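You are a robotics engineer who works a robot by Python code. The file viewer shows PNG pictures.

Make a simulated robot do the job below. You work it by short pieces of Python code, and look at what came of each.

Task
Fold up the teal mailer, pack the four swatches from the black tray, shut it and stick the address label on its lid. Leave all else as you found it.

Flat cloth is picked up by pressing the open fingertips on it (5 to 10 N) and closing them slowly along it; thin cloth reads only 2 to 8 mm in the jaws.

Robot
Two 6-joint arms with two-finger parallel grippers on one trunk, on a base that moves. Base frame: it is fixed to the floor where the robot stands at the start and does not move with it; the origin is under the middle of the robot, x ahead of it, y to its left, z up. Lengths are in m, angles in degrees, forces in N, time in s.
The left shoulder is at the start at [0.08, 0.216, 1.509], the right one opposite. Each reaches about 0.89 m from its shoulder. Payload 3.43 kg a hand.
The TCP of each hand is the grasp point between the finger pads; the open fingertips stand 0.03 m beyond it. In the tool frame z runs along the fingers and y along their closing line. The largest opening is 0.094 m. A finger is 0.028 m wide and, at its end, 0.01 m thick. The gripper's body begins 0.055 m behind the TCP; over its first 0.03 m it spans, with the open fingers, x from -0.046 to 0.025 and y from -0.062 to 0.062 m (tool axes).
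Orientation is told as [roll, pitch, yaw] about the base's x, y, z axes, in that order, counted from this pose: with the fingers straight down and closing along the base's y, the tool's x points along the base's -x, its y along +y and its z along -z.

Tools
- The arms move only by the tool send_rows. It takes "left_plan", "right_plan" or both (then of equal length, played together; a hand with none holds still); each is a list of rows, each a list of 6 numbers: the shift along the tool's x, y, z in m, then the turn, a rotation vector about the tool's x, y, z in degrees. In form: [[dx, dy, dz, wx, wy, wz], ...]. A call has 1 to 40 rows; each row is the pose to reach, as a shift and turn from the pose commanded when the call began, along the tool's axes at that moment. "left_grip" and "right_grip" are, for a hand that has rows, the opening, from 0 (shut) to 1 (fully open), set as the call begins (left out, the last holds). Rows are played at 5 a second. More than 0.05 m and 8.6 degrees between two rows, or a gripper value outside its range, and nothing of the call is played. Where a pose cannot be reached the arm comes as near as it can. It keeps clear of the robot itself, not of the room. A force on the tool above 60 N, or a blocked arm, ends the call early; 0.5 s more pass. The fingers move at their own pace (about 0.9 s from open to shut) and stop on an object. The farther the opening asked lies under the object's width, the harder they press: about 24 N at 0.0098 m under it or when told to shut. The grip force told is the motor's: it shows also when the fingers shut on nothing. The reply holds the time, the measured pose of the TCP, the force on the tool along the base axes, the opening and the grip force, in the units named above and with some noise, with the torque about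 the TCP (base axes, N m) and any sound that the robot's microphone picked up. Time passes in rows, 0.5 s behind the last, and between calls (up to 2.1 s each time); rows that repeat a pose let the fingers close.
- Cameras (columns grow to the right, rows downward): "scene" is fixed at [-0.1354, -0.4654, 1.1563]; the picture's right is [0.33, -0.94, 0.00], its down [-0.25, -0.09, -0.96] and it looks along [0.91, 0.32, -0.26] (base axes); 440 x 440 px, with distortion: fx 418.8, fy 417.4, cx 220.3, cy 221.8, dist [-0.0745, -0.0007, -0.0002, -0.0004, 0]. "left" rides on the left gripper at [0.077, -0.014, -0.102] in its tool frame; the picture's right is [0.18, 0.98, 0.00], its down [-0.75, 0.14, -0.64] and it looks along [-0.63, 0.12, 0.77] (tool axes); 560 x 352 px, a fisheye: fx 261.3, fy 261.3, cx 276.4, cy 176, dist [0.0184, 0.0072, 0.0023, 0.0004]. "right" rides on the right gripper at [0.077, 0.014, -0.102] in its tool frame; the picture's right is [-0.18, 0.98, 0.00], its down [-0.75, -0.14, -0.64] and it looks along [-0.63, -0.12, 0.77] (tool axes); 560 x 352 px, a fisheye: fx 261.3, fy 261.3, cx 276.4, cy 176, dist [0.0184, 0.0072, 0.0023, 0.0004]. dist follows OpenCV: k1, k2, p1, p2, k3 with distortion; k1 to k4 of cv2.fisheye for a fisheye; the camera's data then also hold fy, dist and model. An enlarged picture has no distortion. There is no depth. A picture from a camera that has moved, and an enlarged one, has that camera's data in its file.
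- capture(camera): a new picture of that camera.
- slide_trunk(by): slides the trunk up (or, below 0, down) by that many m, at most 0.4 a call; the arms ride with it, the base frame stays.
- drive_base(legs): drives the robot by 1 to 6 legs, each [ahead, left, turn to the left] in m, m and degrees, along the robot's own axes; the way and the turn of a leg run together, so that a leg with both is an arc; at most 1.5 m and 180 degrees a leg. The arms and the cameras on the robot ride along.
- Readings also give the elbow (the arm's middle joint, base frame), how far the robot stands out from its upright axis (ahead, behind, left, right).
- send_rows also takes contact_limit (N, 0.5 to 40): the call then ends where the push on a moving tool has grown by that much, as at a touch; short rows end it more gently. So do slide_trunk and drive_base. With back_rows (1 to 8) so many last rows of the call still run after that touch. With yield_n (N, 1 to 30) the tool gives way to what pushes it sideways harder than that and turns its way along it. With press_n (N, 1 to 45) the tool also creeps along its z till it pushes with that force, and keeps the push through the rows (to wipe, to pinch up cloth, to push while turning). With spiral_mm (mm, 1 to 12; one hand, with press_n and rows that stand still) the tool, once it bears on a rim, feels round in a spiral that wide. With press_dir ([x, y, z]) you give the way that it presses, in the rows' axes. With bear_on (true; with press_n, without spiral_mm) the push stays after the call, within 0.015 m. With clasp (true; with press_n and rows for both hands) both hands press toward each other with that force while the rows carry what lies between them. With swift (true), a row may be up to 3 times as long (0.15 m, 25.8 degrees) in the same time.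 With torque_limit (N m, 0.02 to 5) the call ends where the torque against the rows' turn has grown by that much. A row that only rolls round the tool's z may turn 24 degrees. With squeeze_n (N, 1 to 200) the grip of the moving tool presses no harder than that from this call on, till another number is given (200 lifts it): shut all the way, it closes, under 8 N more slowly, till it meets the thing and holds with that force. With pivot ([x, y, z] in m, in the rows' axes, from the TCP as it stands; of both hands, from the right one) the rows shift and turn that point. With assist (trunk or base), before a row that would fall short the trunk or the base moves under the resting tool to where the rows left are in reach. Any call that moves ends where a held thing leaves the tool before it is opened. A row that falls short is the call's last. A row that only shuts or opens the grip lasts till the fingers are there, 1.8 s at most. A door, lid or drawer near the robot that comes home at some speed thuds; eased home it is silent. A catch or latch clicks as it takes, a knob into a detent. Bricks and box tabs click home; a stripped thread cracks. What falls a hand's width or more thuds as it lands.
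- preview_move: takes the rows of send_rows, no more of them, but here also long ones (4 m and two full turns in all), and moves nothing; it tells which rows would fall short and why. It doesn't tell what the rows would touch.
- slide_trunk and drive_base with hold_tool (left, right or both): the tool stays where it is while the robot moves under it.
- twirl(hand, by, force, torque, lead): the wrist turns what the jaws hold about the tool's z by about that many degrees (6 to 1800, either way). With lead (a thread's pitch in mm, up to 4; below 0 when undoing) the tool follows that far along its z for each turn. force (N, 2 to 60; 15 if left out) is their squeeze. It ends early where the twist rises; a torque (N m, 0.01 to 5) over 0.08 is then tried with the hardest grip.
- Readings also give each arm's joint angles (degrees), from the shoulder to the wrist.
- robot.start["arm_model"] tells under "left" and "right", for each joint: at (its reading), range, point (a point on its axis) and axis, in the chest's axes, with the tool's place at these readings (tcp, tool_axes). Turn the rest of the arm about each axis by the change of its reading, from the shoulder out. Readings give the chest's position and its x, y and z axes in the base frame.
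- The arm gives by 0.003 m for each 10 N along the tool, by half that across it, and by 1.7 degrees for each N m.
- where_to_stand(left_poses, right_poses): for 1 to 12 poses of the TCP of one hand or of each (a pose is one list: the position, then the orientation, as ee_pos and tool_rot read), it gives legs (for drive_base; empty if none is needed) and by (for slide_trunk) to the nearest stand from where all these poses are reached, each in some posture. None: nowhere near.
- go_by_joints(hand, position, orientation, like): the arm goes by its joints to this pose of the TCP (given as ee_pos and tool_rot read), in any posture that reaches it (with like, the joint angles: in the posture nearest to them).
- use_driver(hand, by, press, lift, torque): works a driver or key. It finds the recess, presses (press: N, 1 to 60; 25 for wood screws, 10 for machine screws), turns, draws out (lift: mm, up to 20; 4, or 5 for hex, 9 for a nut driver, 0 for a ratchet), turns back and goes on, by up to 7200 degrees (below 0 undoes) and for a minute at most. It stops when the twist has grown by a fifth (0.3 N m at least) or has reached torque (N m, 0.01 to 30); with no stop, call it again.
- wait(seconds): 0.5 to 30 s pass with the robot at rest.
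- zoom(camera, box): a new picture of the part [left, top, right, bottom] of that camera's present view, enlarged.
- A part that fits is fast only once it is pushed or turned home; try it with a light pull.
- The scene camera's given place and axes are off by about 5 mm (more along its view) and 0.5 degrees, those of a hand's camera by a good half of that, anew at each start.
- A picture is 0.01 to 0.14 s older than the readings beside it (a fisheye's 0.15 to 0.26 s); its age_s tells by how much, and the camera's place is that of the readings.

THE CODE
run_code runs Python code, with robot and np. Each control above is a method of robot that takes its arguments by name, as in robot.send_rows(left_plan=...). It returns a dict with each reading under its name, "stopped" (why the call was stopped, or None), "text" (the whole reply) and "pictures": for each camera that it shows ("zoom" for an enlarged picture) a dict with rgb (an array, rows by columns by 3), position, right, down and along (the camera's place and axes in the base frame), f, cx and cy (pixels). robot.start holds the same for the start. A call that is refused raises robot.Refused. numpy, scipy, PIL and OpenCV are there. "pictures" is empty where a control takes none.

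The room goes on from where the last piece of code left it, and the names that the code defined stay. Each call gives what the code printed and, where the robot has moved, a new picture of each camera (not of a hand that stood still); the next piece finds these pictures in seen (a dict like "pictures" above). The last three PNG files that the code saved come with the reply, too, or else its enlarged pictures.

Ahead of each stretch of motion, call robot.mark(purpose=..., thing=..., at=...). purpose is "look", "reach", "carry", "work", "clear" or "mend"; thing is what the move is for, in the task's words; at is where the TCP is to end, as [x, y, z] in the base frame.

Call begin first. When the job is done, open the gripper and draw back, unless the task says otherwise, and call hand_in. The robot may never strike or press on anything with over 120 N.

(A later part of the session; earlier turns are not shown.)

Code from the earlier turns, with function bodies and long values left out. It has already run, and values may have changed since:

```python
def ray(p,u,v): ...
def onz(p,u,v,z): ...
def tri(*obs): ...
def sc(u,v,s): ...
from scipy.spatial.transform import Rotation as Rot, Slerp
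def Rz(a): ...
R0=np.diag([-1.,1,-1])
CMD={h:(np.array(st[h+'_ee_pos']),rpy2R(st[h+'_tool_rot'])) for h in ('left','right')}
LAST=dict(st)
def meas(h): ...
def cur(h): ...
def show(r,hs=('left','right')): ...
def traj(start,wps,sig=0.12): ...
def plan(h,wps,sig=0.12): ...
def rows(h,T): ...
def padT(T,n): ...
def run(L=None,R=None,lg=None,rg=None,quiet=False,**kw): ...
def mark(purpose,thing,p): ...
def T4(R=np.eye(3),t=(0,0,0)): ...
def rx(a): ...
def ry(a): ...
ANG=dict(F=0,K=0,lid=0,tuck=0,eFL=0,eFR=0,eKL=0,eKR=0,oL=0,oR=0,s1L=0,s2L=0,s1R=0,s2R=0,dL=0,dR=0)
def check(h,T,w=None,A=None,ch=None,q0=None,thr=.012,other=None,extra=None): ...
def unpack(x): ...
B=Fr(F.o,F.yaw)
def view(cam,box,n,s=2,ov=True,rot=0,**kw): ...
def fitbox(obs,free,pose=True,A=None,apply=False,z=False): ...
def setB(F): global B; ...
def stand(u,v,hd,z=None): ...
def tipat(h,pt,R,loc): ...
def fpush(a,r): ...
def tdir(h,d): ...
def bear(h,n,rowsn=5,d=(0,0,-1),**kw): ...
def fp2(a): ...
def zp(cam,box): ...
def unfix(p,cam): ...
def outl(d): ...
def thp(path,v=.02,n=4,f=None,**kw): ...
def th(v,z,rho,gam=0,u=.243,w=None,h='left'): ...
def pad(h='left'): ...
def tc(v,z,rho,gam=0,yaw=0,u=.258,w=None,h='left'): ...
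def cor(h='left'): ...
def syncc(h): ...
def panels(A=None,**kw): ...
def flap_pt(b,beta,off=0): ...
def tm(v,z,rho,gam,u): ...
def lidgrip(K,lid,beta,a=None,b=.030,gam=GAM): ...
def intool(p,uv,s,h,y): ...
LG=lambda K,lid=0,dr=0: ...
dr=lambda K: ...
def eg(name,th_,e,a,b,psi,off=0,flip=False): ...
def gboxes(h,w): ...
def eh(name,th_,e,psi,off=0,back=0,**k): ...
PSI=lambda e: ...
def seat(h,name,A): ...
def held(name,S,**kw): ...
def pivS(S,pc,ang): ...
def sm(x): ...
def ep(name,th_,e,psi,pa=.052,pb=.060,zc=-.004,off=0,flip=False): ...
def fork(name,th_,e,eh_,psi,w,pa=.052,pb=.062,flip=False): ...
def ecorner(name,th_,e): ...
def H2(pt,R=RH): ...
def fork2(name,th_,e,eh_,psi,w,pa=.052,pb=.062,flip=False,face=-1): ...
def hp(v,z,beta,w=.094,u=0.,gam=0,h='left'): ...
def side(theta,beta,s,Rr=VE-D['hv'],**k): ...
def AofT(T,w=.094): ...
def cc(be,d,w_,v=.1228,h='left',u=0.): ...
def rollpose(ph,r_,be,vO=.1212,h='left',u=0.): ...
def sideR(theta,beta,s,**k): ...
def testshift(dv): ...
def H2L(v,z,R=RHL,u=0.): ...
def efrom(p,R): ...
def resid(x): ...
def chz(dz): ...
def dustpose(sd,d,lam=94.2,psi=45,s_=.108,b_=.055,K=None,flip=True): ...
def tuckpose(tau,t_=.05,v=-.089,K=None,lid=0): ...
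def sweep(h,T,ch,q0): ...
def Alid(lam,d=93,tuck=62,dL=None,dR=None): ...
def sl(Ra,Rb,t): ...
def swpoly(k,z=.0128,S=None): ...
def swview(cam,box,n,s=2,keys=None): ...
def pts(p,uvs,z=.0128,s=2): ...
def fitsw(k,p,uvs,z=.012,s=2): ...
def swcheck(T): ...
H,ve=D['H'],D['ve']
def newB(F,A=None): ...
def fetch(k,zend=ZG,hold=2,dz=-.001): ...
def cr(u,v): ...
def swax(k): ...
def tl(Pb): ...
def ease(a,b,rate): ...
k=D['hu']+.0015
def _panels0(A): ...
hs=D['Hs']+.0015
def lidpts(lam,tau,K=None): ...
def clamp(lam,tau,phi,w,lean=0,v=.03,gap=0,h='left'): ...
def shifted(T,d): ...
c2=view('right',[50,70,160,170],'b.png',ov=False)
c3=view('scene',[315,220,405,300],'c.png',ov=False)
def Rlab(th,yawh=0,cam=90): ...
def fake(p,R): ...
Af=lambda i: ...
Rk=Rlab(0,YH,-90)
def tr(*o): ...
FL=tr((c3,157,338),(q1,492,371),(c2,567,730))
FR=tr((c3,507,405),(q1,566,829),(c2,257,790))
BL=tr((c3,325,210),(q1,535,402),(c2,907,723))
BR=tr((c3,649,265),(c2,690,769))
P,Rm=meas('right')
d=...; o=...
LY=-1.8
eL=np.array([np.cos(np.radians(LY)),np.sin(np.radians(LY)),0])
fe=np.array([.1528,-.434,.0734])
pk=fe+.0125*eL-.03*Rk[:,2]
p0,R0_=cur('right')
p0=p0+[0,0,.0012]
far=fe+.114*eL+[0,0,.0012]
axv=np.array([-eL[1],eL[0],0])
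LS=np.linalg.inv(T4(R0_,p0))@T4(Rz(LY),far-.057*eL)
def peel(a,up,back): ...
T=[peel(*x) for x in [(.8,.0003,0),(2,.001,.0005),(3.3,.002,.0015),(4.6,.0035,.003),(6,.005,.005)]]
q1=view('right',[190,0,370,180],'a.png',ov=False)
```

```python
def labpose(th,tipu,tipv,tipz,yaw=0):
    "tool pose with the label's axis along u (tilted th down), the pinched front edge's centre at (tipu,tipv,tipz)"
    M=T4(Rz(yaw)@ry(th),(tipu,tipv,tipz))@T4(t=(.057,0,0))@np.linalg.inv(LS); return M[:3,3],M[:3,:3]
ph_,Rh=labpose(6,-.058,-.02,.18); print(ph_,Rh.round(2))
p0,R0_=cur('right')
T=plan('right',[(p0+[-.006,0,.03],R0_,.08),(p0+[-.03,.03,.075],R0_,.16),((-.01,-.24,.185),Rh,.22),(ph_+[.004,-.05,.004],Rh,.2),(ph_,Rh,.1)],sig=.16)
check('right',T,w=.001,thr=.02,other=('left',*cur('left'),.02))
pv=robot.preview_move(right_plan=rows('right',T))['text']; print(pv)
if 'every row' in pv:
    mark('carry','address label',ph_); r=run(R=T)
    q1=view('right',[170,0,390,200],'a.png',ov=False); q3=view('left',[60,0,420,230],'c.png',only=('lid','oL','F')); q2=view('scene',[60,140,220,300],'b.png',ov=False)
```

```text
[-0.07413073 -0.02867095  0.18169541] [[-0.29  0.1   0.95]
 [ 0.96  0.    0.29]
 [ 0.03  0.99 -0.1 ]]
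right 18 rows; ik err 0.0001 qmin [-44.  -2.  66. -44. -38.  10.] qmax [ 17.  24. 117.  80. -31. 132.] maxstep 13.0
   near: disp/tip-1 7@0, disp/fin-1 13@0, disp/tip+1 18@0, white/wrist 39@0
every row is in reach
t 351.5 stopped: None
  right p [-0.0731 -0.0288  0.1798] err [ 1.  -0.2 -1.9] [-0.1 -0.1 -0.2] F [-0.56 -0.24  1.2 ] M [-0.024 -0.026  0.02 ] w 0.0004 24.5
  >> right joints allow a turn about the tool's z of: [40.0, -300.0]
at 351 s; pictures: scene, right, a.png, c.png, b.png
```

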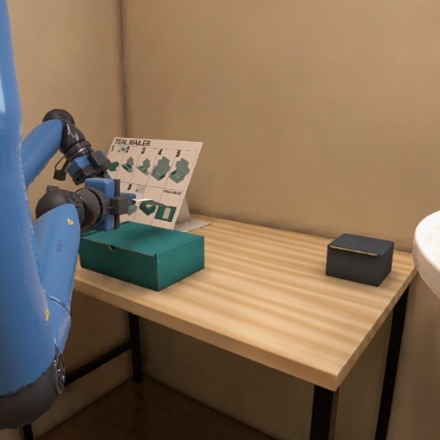

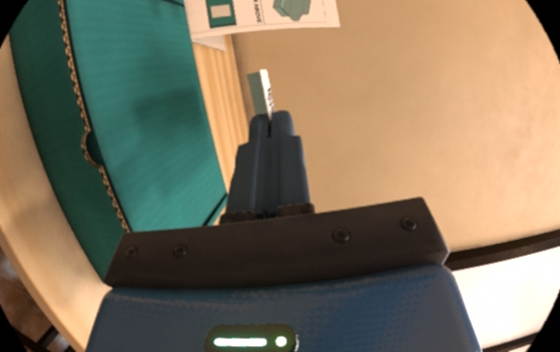

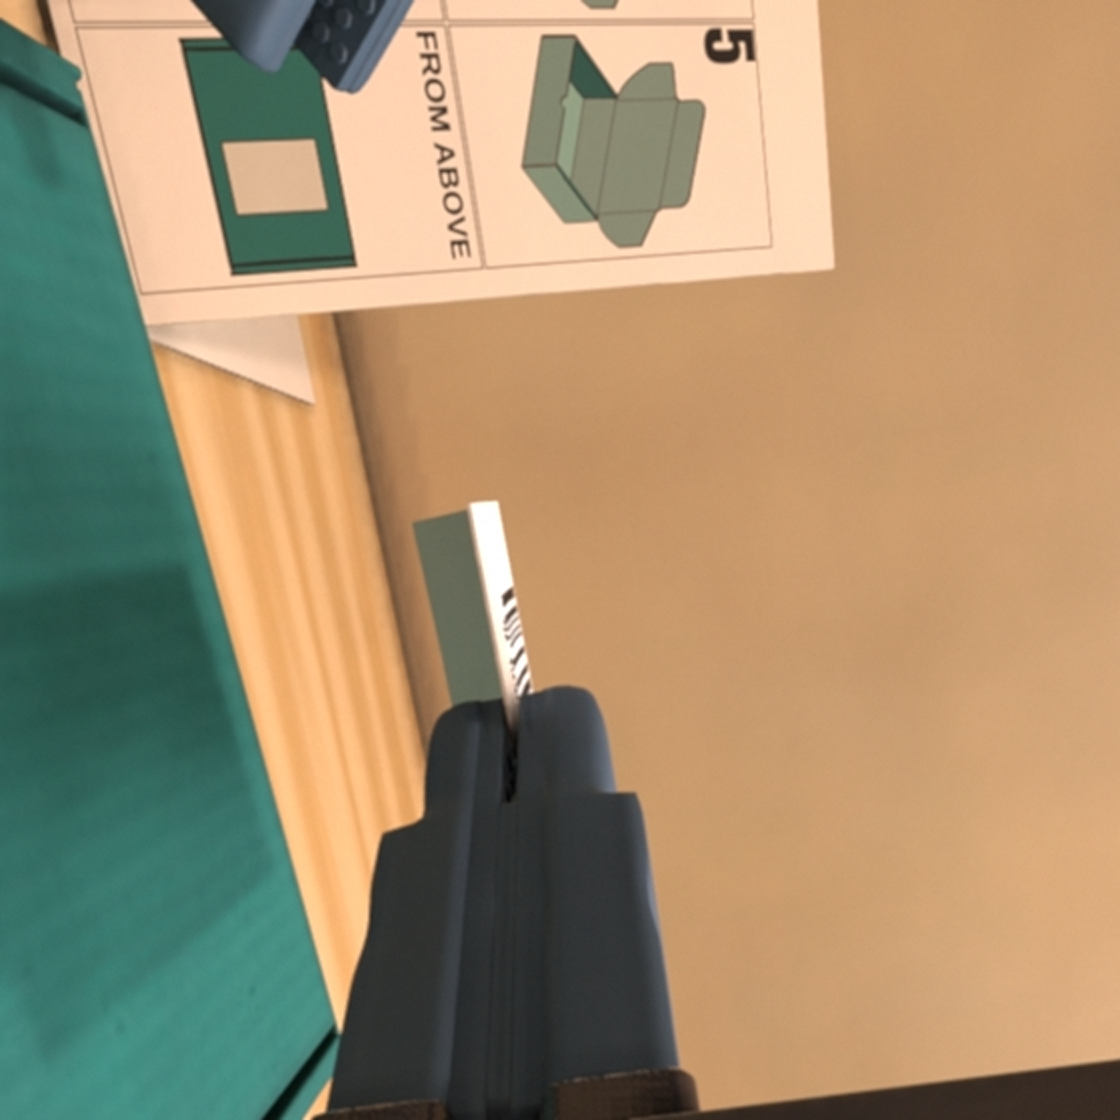

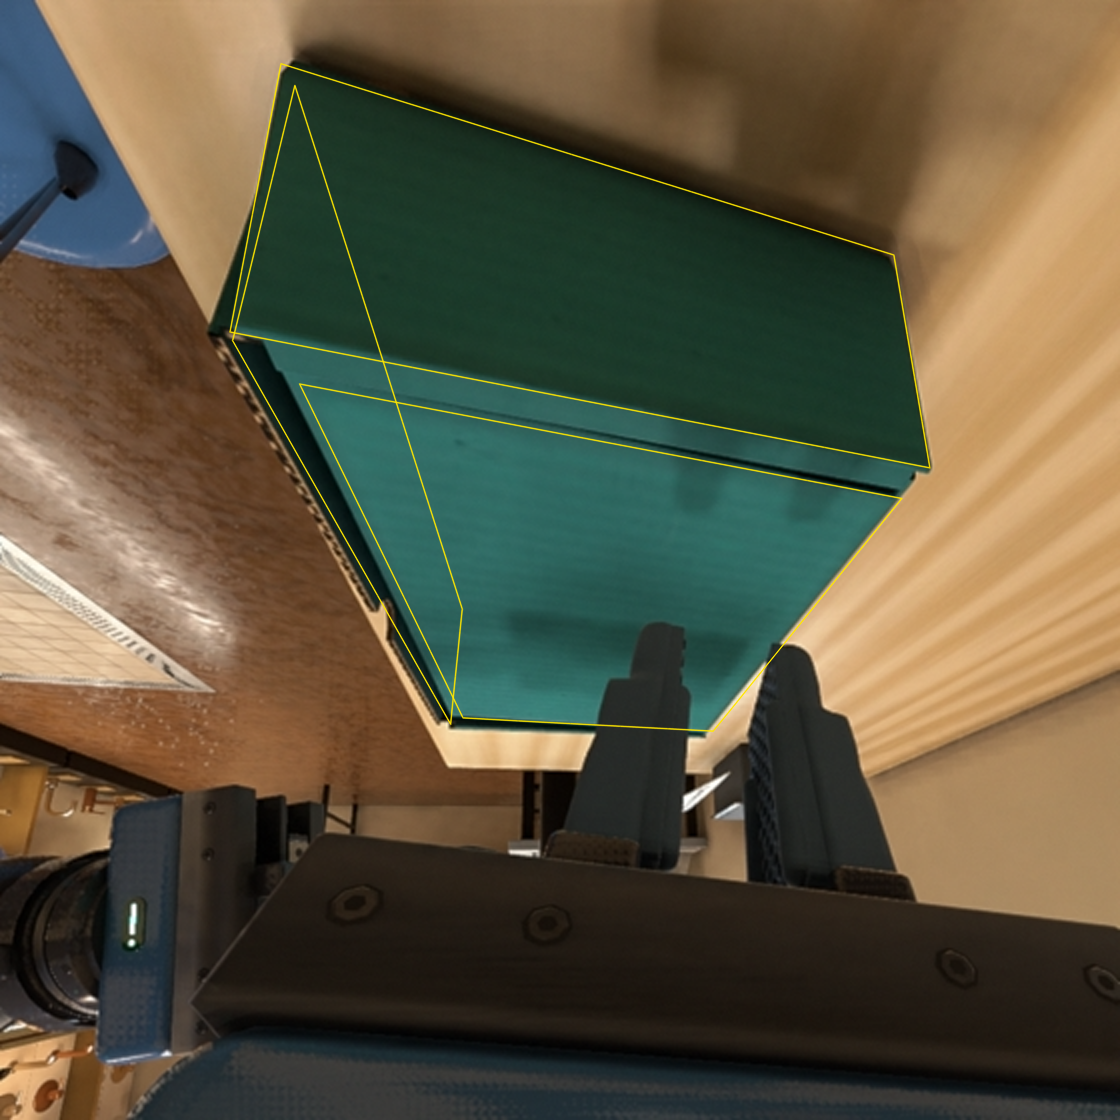

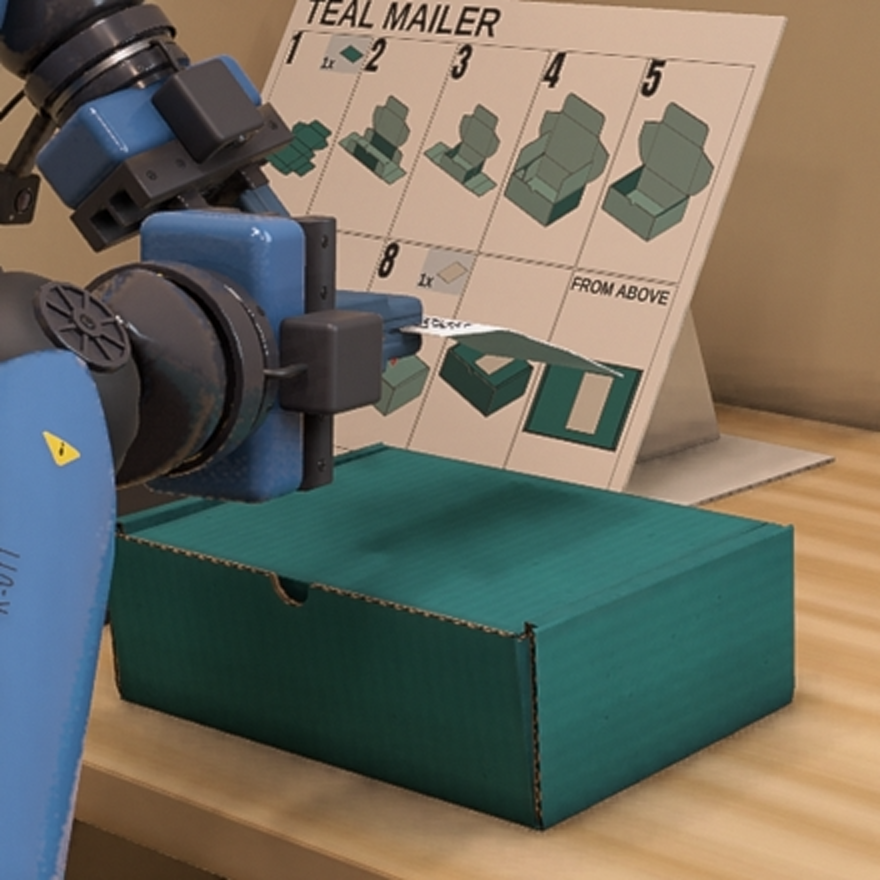

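```python
obs=[(q3,2,'oL',(-k,0,-.0015),(286,69)),(q3,2,'oL',(k,0,-.0015),(893,257)),(q3,2,'oL',(k,hs,-.0015),(930,468)),(q3,2,'F',(-H,ve),(216,333)),(q3,2,'F',(-H,-ve),(443,722)),
(q2,2,'F',(0,-ve),(540,828)),(q2,2,'F',(-H,-ve),(527,636)),(q2,2,'oR',(k,0,-.0015),(794,700)),(q2,2,'F',(0,ve),(121,698)),(q2,2,'oR',(k,-hs,-.0015),(792,526)),(q2,2,'F',(-H,ve),(112,533))]
F_,A_=fitbox(obs,['F'])
print('lid front/back edges',[B.l(onz(q3,*sc(*uv,2),.8815)).round(4) for uv in ((286,372),(455,712),(897,497),(706,730))])
q5=view('scene',[125,190,185,220],'b.png',ov=False)
print('far left',tr((q1,414,523),(q3,728,773)))
P,Rm=meas('right'); Ml=T4(B.R.T@Rm,B.l(P))@LS; print('label near corners',[(Ml@[-.057,s*.038,0,1])[:3].round(4) for s in (1,-1)])
for uv in ((401,328),(508,329),(623,376)):
    o,d=ray(q2,*sc(*uv,2)); o=B.l(o); d=B.R.T@d; print(uv,(o+d*(-.058-o[1])/d[1]).round(4))
for uv in ((469,503),(497,501),(414,523)):
    o,d=ray(q1,*sc(*uv,2)); o=B.l(o); d=B.R.T@d; print(uv,(o+d*(.018-o[1])/d[1]).round(4))
```

```text
shift [-2.3 -0.9] yaw -0.66 {'F': np.float64(88.3)} res [-1.3 -0.9 -1.  -0.5 -0.7  0.8  1.3  0.2  0.5  0.8 -1.  -0.7 -0.7 -0.8  0.7 -0.2  2.1  0.3  0.8 -1.8 -2.2 -1.9]
lid front/back edges [array([-0.0729,  0.1152,  0.0815]), array([-0.0739, -0.0883,  0.0815]), array([0.0765, 0.1104, 0.0815]), array([ 0.0733, -0.1035,  0.0815])]
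far left (array([0.04883958, 0.01759927, 0.14179704]), [0.0003, 0.0003])
label near corners [array([-0.0568,  0.0178,  0.1781]), array([-0.0571, -0.0582,  0.1782])]
(401, 328) [-0.0796 -0.058   0.1845]
(508, 329) [-0.0221 -0.058   0.1739]
(623, 376) [ 0.047  -0.058   0.1416]
(469, 503) [-0.0846  0.018   0.1836]
(497, 501) [-0.0498  0.018   0.1796]
(414, 523) [0.2113 0.018  0.0983]
at 351 s; pictures: b.png
```

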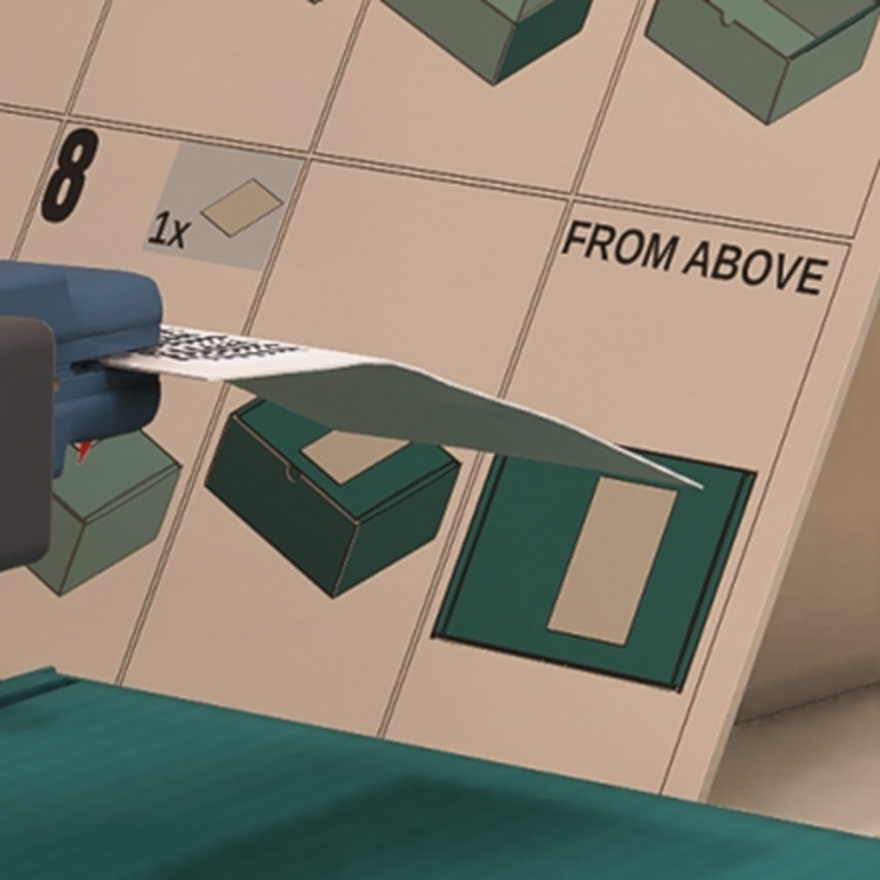

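```python
newB(F_); ANG['F']=87; ZT=.0815; VL=-.0205; U1=.0005+.057
wp=[(*labpose(6,U1-.105,VL,ZT+.047),.09),(*labpose(6.5,U1-.1055,VL,ZT+.0365),.045),(*labpose(12,U1-.111,VL,ZT+.027),.03),(*labpose(17,U1-.112,VL,ZT+.021),.03,20),(*labpose(22,U1-.1115,VL,ZT+.018),.03,20)]
TR=plan('right',wp)
RW=cur('left')[1]; cs=[np.array([x,y,.03]) for x in (-.0125,.0125) for y in (-.008,.008)]; CP=min(cs,key=lambda c:(RW@c)[2]); print(CP)
pH=tipat('left',[.038,VL,ZT+.014],RW,CP)
TL_=plan('left',[(pH+[0,.03,.018],RW,.13),(pH,RW,.08)]); TL=[cur('left')]*(len(TR)+1-len(TL_))+TL_; print(len(TR),len(TL))
check('right',TR,w=.001,thr=.012); check('left',TL,w=.001,thr=.012,other=('right',*TR[-1],.001))
pv=robot.preview_move(left_plan=rows('left',TL),right_plan=rows('right',padT(TR,len(TL))))['text']; print(pv)
```

```text
[ 0.0125 -0.008   0.03  ]
10 11
right 10 rows; ik err 0.0001 qmin [-44.   3. 100. -54. -46. 129.] qmax [-43.   5. 109. -32. -33. 144.] maxstep 6.0
   near: lid/tip-1 6@9, lid/fin-1 10@9
left 11 rows; ik err 0.0001 qmin [   2.   32.   86.   35. -113.  -82.] qmax [  17.   33.   90.   40. -101.  -75.] maxstep 3.0
   near: other/fore 14@10
every row is in reach
at 351 s; pictures: scene
```

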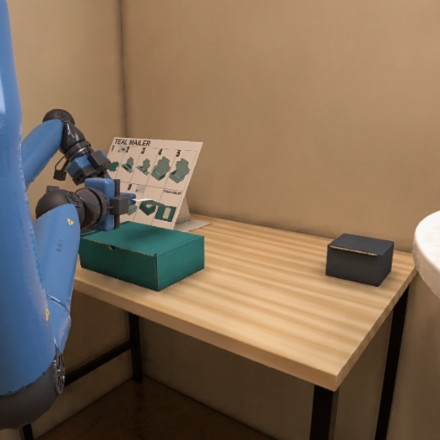

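```python
RW=rx(-45)@ry(-8)@Rz(-90)@R0; CP=min(cs,key=lambda c:(RW@c)[2])
pH=tipat('left',[.038,VL,ZT+.014],RW,CP)
TL_=plan('left',[(pH+[0,.03,.018],RW,.13),(pH,RW,.08)]); TL=[cur('left')]*(len(TR)+2-len(TL_))+TL_
check('left',TL+[(pH-[0,0,.014],RW)],w=.001,thr=.02,other=('right',*TR[-1],.001))
pv=robot.preview_move(left_plan=rows('left',TL),right_plan=rows('right',padT(TR,len(TL))))['text']; print(pv)
if 'every row' in pv:
    mark('carry','address label',TR[-1][0]); r=run(L=TL,R=TR,lg=0)
    q1=view('right',[170,0,390,200],'a.png',ov=False); q3=view('left',[130,30,370,230],'c.png',ov=False); q2=view('scene',[90,170,210,290],'b.png',ov=False)
```

```text
left 13 rows; ik err 0.0001 qmin [   6.   33.   76.   40. -113.  -82.] qmax [ 17.  35.  90.  47. -99. -78.] maxstep 3.0
   near: lid/tip-1 2@12, lid/tip+1 2@12, oL/cam 14@12, sL/cam 14@12, iL/cam 16@12, lid/fin-1 19@12, other/fore 30@12
every row is in reach
t 354.2 stopped: None
  left p [ 0.0434 -0.0092  0.1247] err [ 1.6 -1.7 -1.4] [ 0.3  0.3 -0.1] F [-0.15  0.99  1.  ] M [ 0.019 -0.036 -0.02 ] w 0.0001 17.8
  right p [-0.069  -0.0299  0.1025] err [ 0.  -0.7 -3. ] [-0.1 -0.2  0.2] F [ 1.26  0.32 -1.3 ] M [0. 0. 0.] w 0.0004 24.0
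  >> left joints allow a turn about the tool's z of: [90.0, -250.0]
  >> right joints allow a turn about the tool's z of: [40.0, -300.0]
at 354 s; pictures: scene, right, left, a.png, c.png, b.png
```

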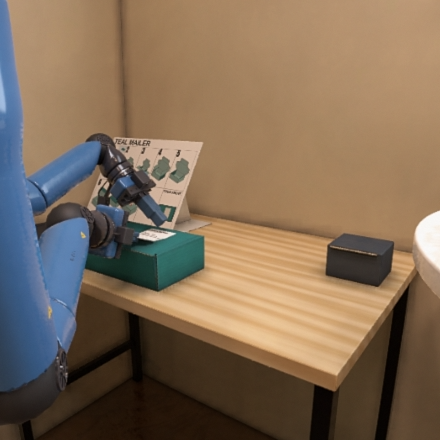

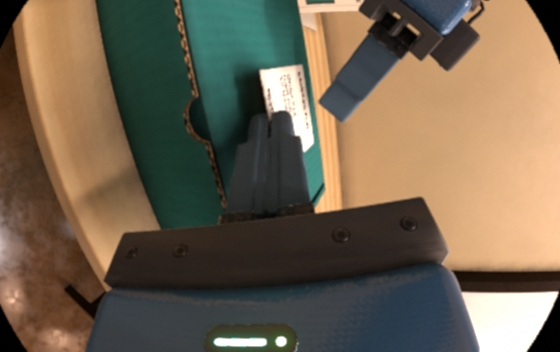

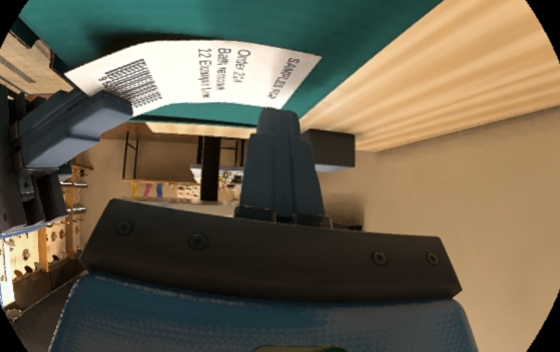

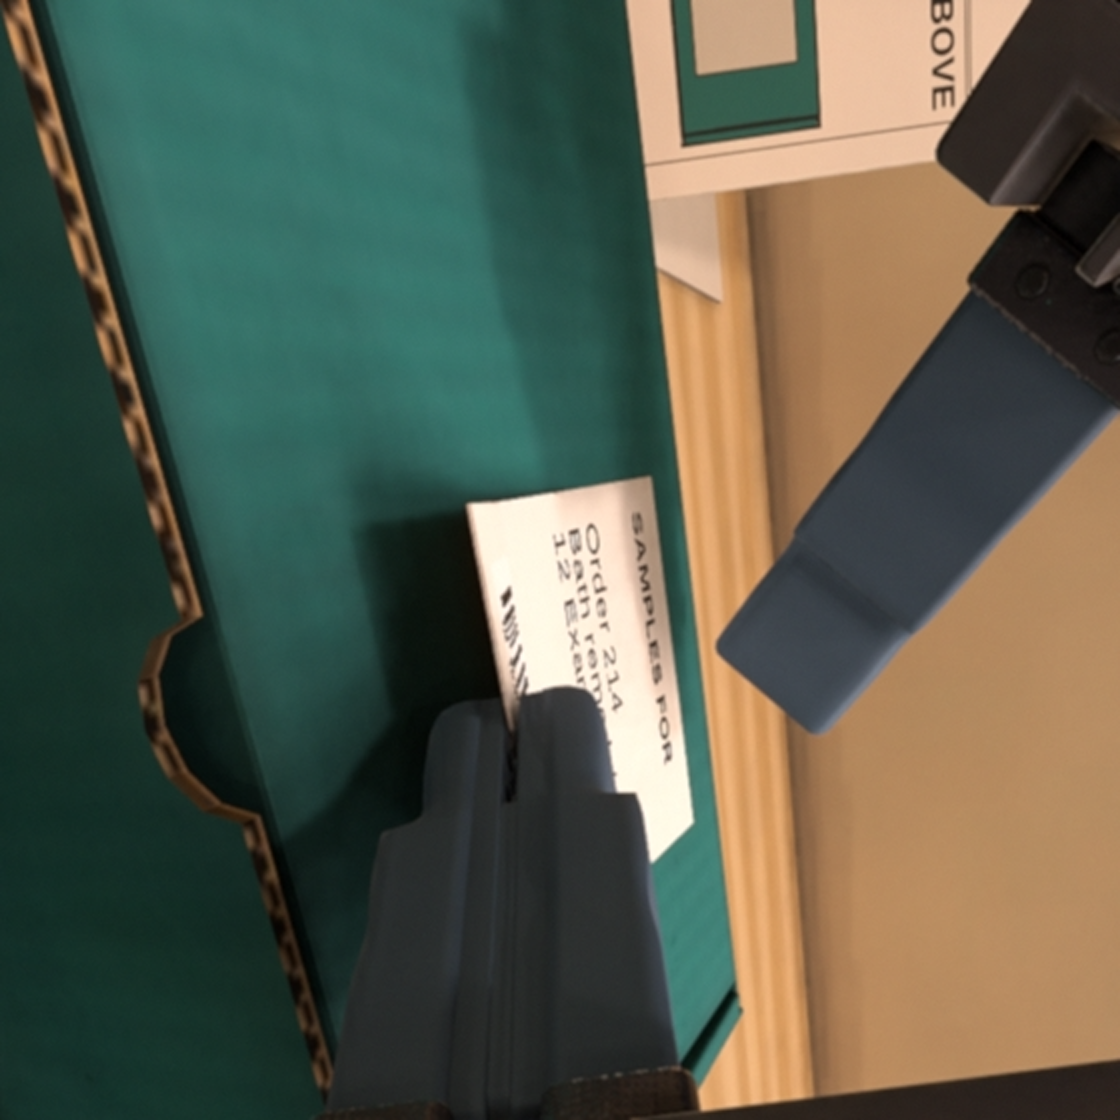

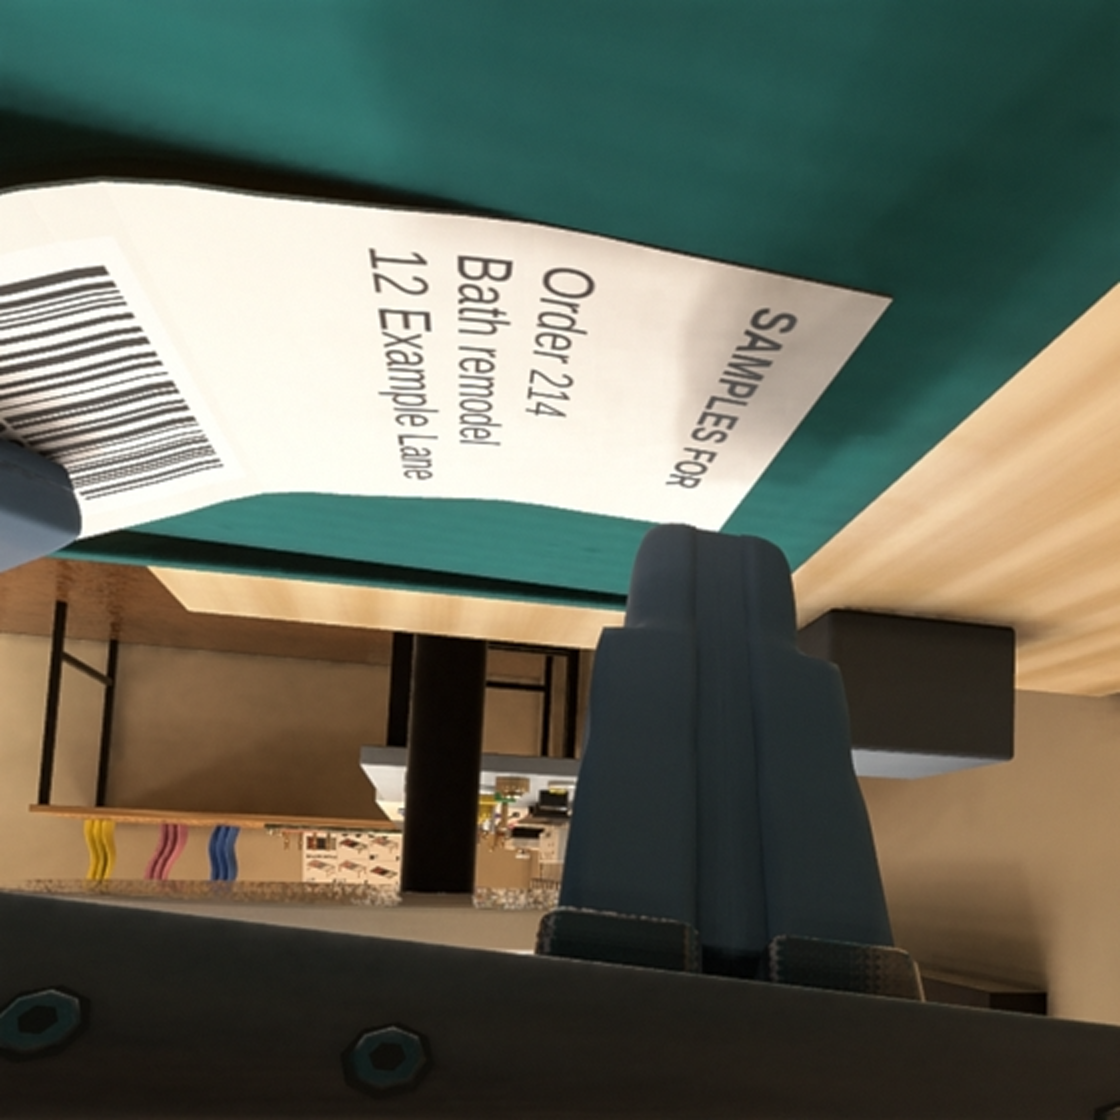

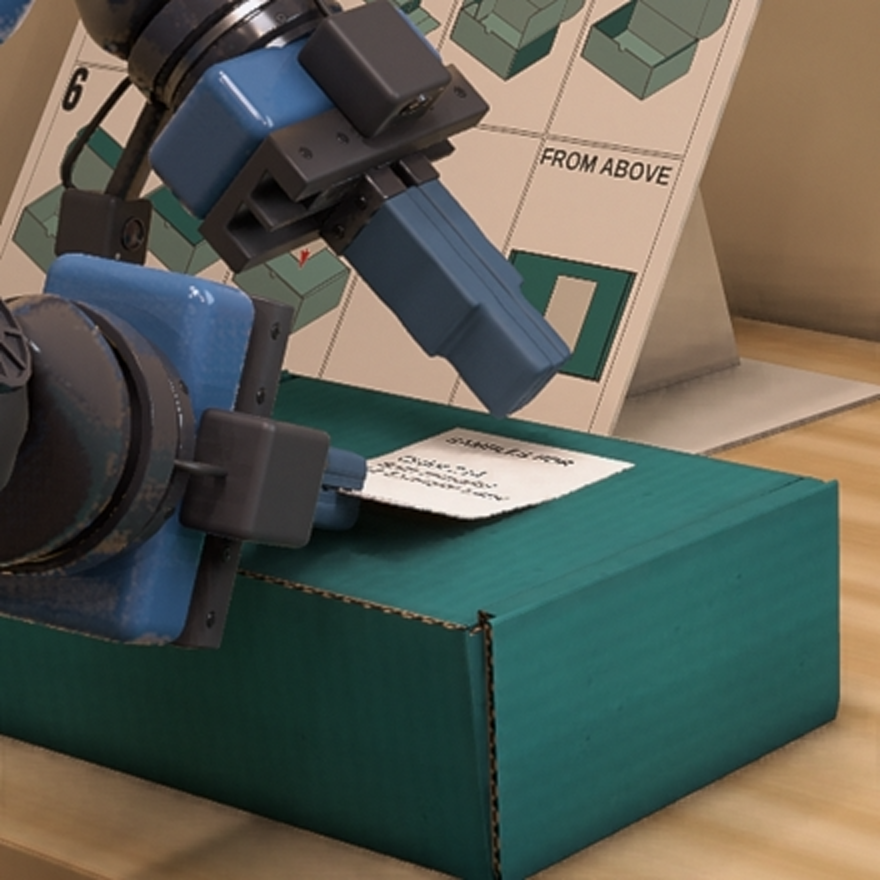

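```python
a_=tr((q1,651,477),(q3,893,297),(q2,457,428)); b_=tr((q1,693,821),(q3,719,530),(q2,635,464)); print(a_,b_)
zt=(a_[0][2]+b_[0][2])/2; print('yaw',np.degrees(np.arctan2(-(a_[0][0]-b_[0][0]),a_[0][1]-b_[0][1])),'mid',(a_[0]+b_[0])/2)
if abs((a_[0][1]+b_[0][1])/2+.02)<.006 and abs(a_[0][0]-.057)<.007:
    p0,R0_=cur('left'); pP=p0+[-.002,.001,-.014]
    mark('work','address label',pP)
    r=run(L=[(p0+(pP-p0)*.55,R0_),(pP,R0_),(pP-[0,0,.002],R0_),(pP-[0,0,.003],R0_)]); show(r,('right',))
```

```text
(array([0.05640971, 0.01701806, 0.08051549]), [0.0011, 0.0012, 0.0003]) (array([ 0.0571026 , -0.05826896,  0.08024976]), [0.0013, 0.0015, 0.0005])
yaw 0.5273005448124247 mid [ 0.05675615 -0.02062545  0.08038262]
t 355.2 stopped: None
  left p [ 0.0414 -0.0074  0.1111] err [ 1.6 -0.9  2. ] [ 0.1 -0.  -0.2] F [-0.8  -1.34  6.9 ] M [-0.073  0.043  0.01 ] w 0.0001 17.9
  >> left joints allow a turn about the tool's z of: [90.0, -250.0]
t 355.2 stopped: None
  right p [-0.069  -0.0299  0.1028] err [ 0.  -0.7 -2.7] [-0.  -0.3  0.2] F [ 2.72 -0.55 -0.4 ] M [ 0.039 -0.031  0.   ] w 0.0004 24.5
  >> left joints allow a turn about the tool's z of: [90.0, -250.0]
at 355 s; pictures: scene, left
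```

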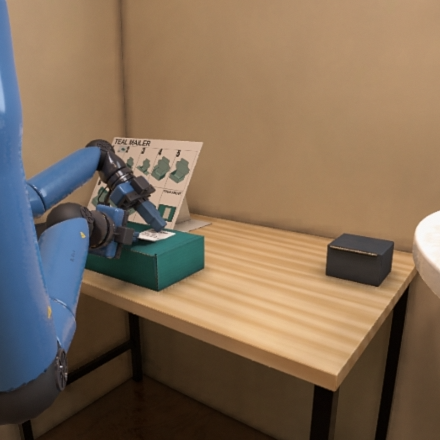

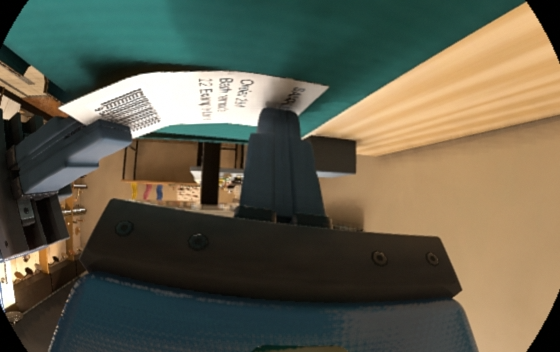

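```python
CMD['right']=(CMD['right'][0]-[0,0,.002],CMD['right'][1])
p0,R0_=cur('right'); ax=R0_[:,2]; p1_=p0+[0,0,.0035]
TR=[(p0+[.0005,0,.001],R0_),(p1_,R0_)]+traj((p1_,R0_),[(p1_-.028*ax,R0_,.07),(np.array([-.125,-.12,.15]),R0_,.14)])
pl,Rl=cur('left'); TL=[(pl-[0,0,.0015],Rl)]*len(TR)
check('right',TR,w=.009,thr=.012)
pv=robot.preview_move(left_plan=rows('left',TL+[(pl+[-.076,0,0],Rl)]),right_plan=rows('right',TR+TR[-1:]))['text']; print(pv)
if 'every row' in pv:
    mark('clear','address label',TR[-1][0]); r=run(L=TL,R=TR,rg=.009/.094)
    q3=view('left',[40,0,370,200],'c.png',ov=False); q2=view('scene',[90,180,210,300],'b.png',ov=False)
```

```text
right 10 rows; ik err 0.0000 qmin [-44.  -9. 104. -32. -52. 116.] qmax [-37.   5. 127. -21. -46. 129.] maxstep 4.0
   near: lid/tip-1 2@0, lid/fin-1 6@0, tuck/fin-1 8@0, F/fin-1 9@0
every row is in reach
t 358.4 stopped: None
  left p [ 0.0413 -0.0073  0.111 ] err [ 1.6 -0.7  3.4] [-0.  -0.1  0. ] F [-0.39  0.73  8.6 ] M [-0.131 -0.012 -0.02 ] w 0.0001 17.6
  right p [-0.1238 -0.119   0.1502] err [1.2 1.  0.2] [ 0.1 -0.2  0. ] F [-0.7 -0.9 -0.1] M [-0.01  -0.002  0.   ] w 0.0088 0.1
  >> left joints allow a turn about the tool's z of: [90.0, -250.0]
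  >> right joints allow a turn about the tool's z of: [50.0, -280.0]
at 358 s; pictures: scene, right, c.png, b.png
```

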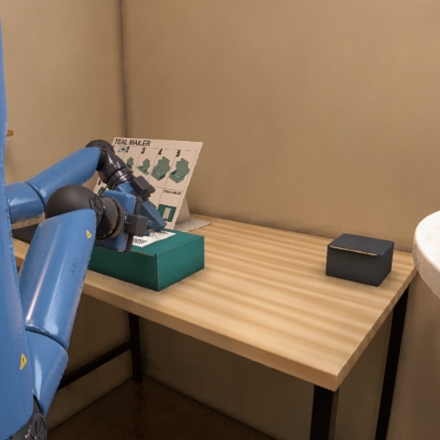

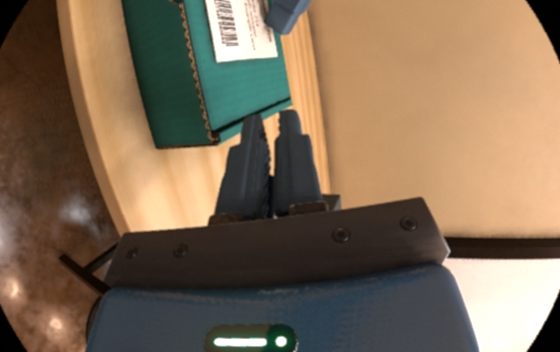

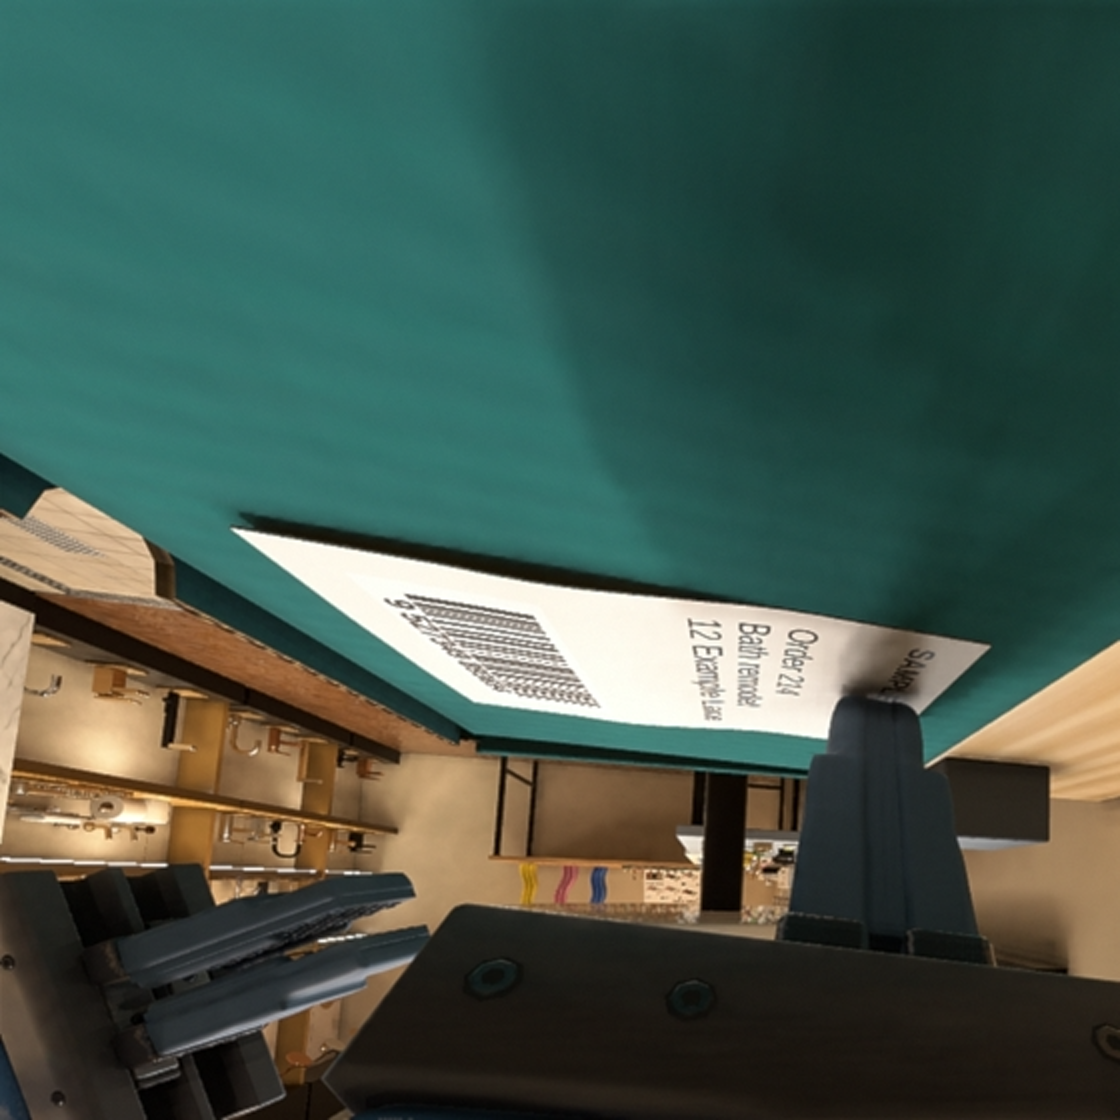

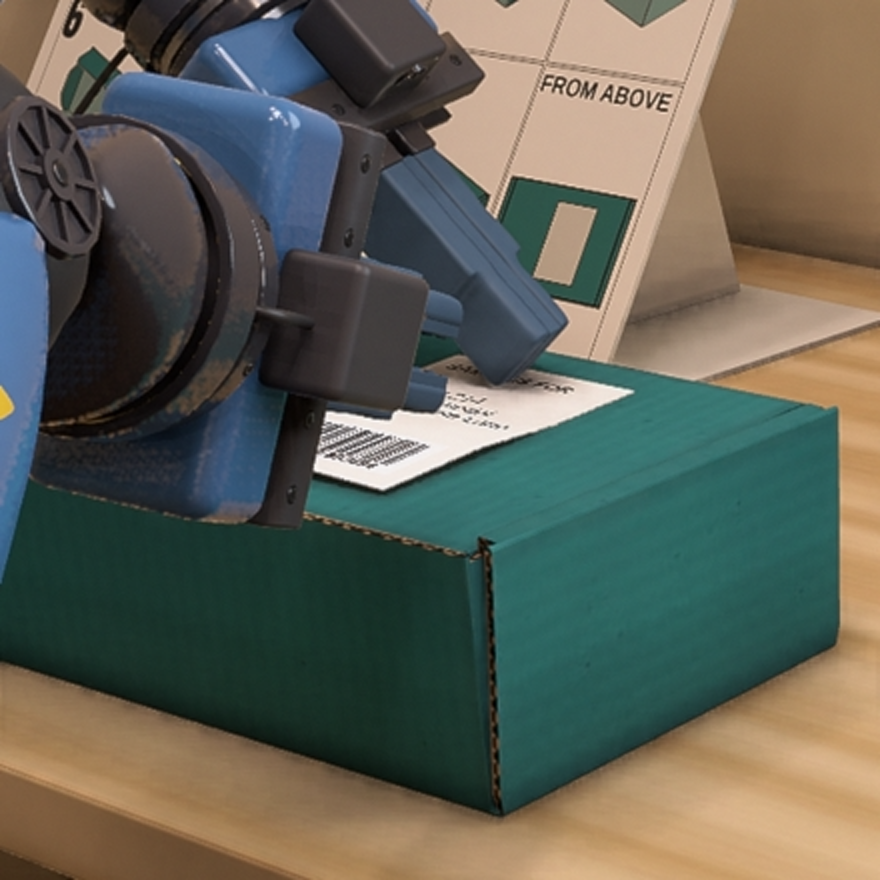

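```python
pl,Rl=cur('left'); print(pl)
def dab(p_from,du,z,hold=3):
    a=p_from.copy(); b=np.array([pl[0]+du,pl[1],z]); top=.1215
    pts_=[np.r_[a[:2],top-.004],np.r_[a[0]*.6+b[0]*.4,a[1],top+.001],np.r_[a[0]*.12+b[0]*.88,a[1],top-.001],np.r_[b[:2],.113],np.r_[b[:2],z+.002],b]
    return [(p,Rl) for p in pts_]+[(b,Rl)]*(hold-1)
T=dab(pl,-.039,.1058,hold=2); mark('work','address label',T[-1][0]); r=run(L=T)
q3=view('left',[90,20,400,200],'c.png',ov=False)
T=dab(cur('left')[0],-.078,.1048,hold=2); mark('work','address label',T[-1][0]); r=run(L=T)
q4=view('left',[150,20,460,200],'a.png',ov=False); q2=view('scene',[90,180,210,300],'b.png',ov=False)
```

```text
[ 0.03974695 -0.00654479  0.10763287]
t 360.0 stopped: None
  left p [ 0.0012 -0.0075  0.1121] err [ 0.5 -0.9  6.3] [-0.  -0.1 -0.2] F [-1.14 -0.39 11.4 ] M [-0.119  0.022 -0.01 ] w 0.0001 18.0
  >> left joints allow a turn about the tool's z of: [90.0, -250.0]
t 361.5 stopped: None
  left p [-0.038  -0.0072  0.1084] err [ 0.2 -0.7  3.6] [-0.  -0.1 -0.2] F [ 0.61 -2.01  9.7 ] M [-0.16 -0.02  0.04] w 0.0001 18.0
  >> left joints allow a turn about the tool's z of: [90.0, -240.0]
at 362 s; pictures: scene, left, c.png, a.png, b.png
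```

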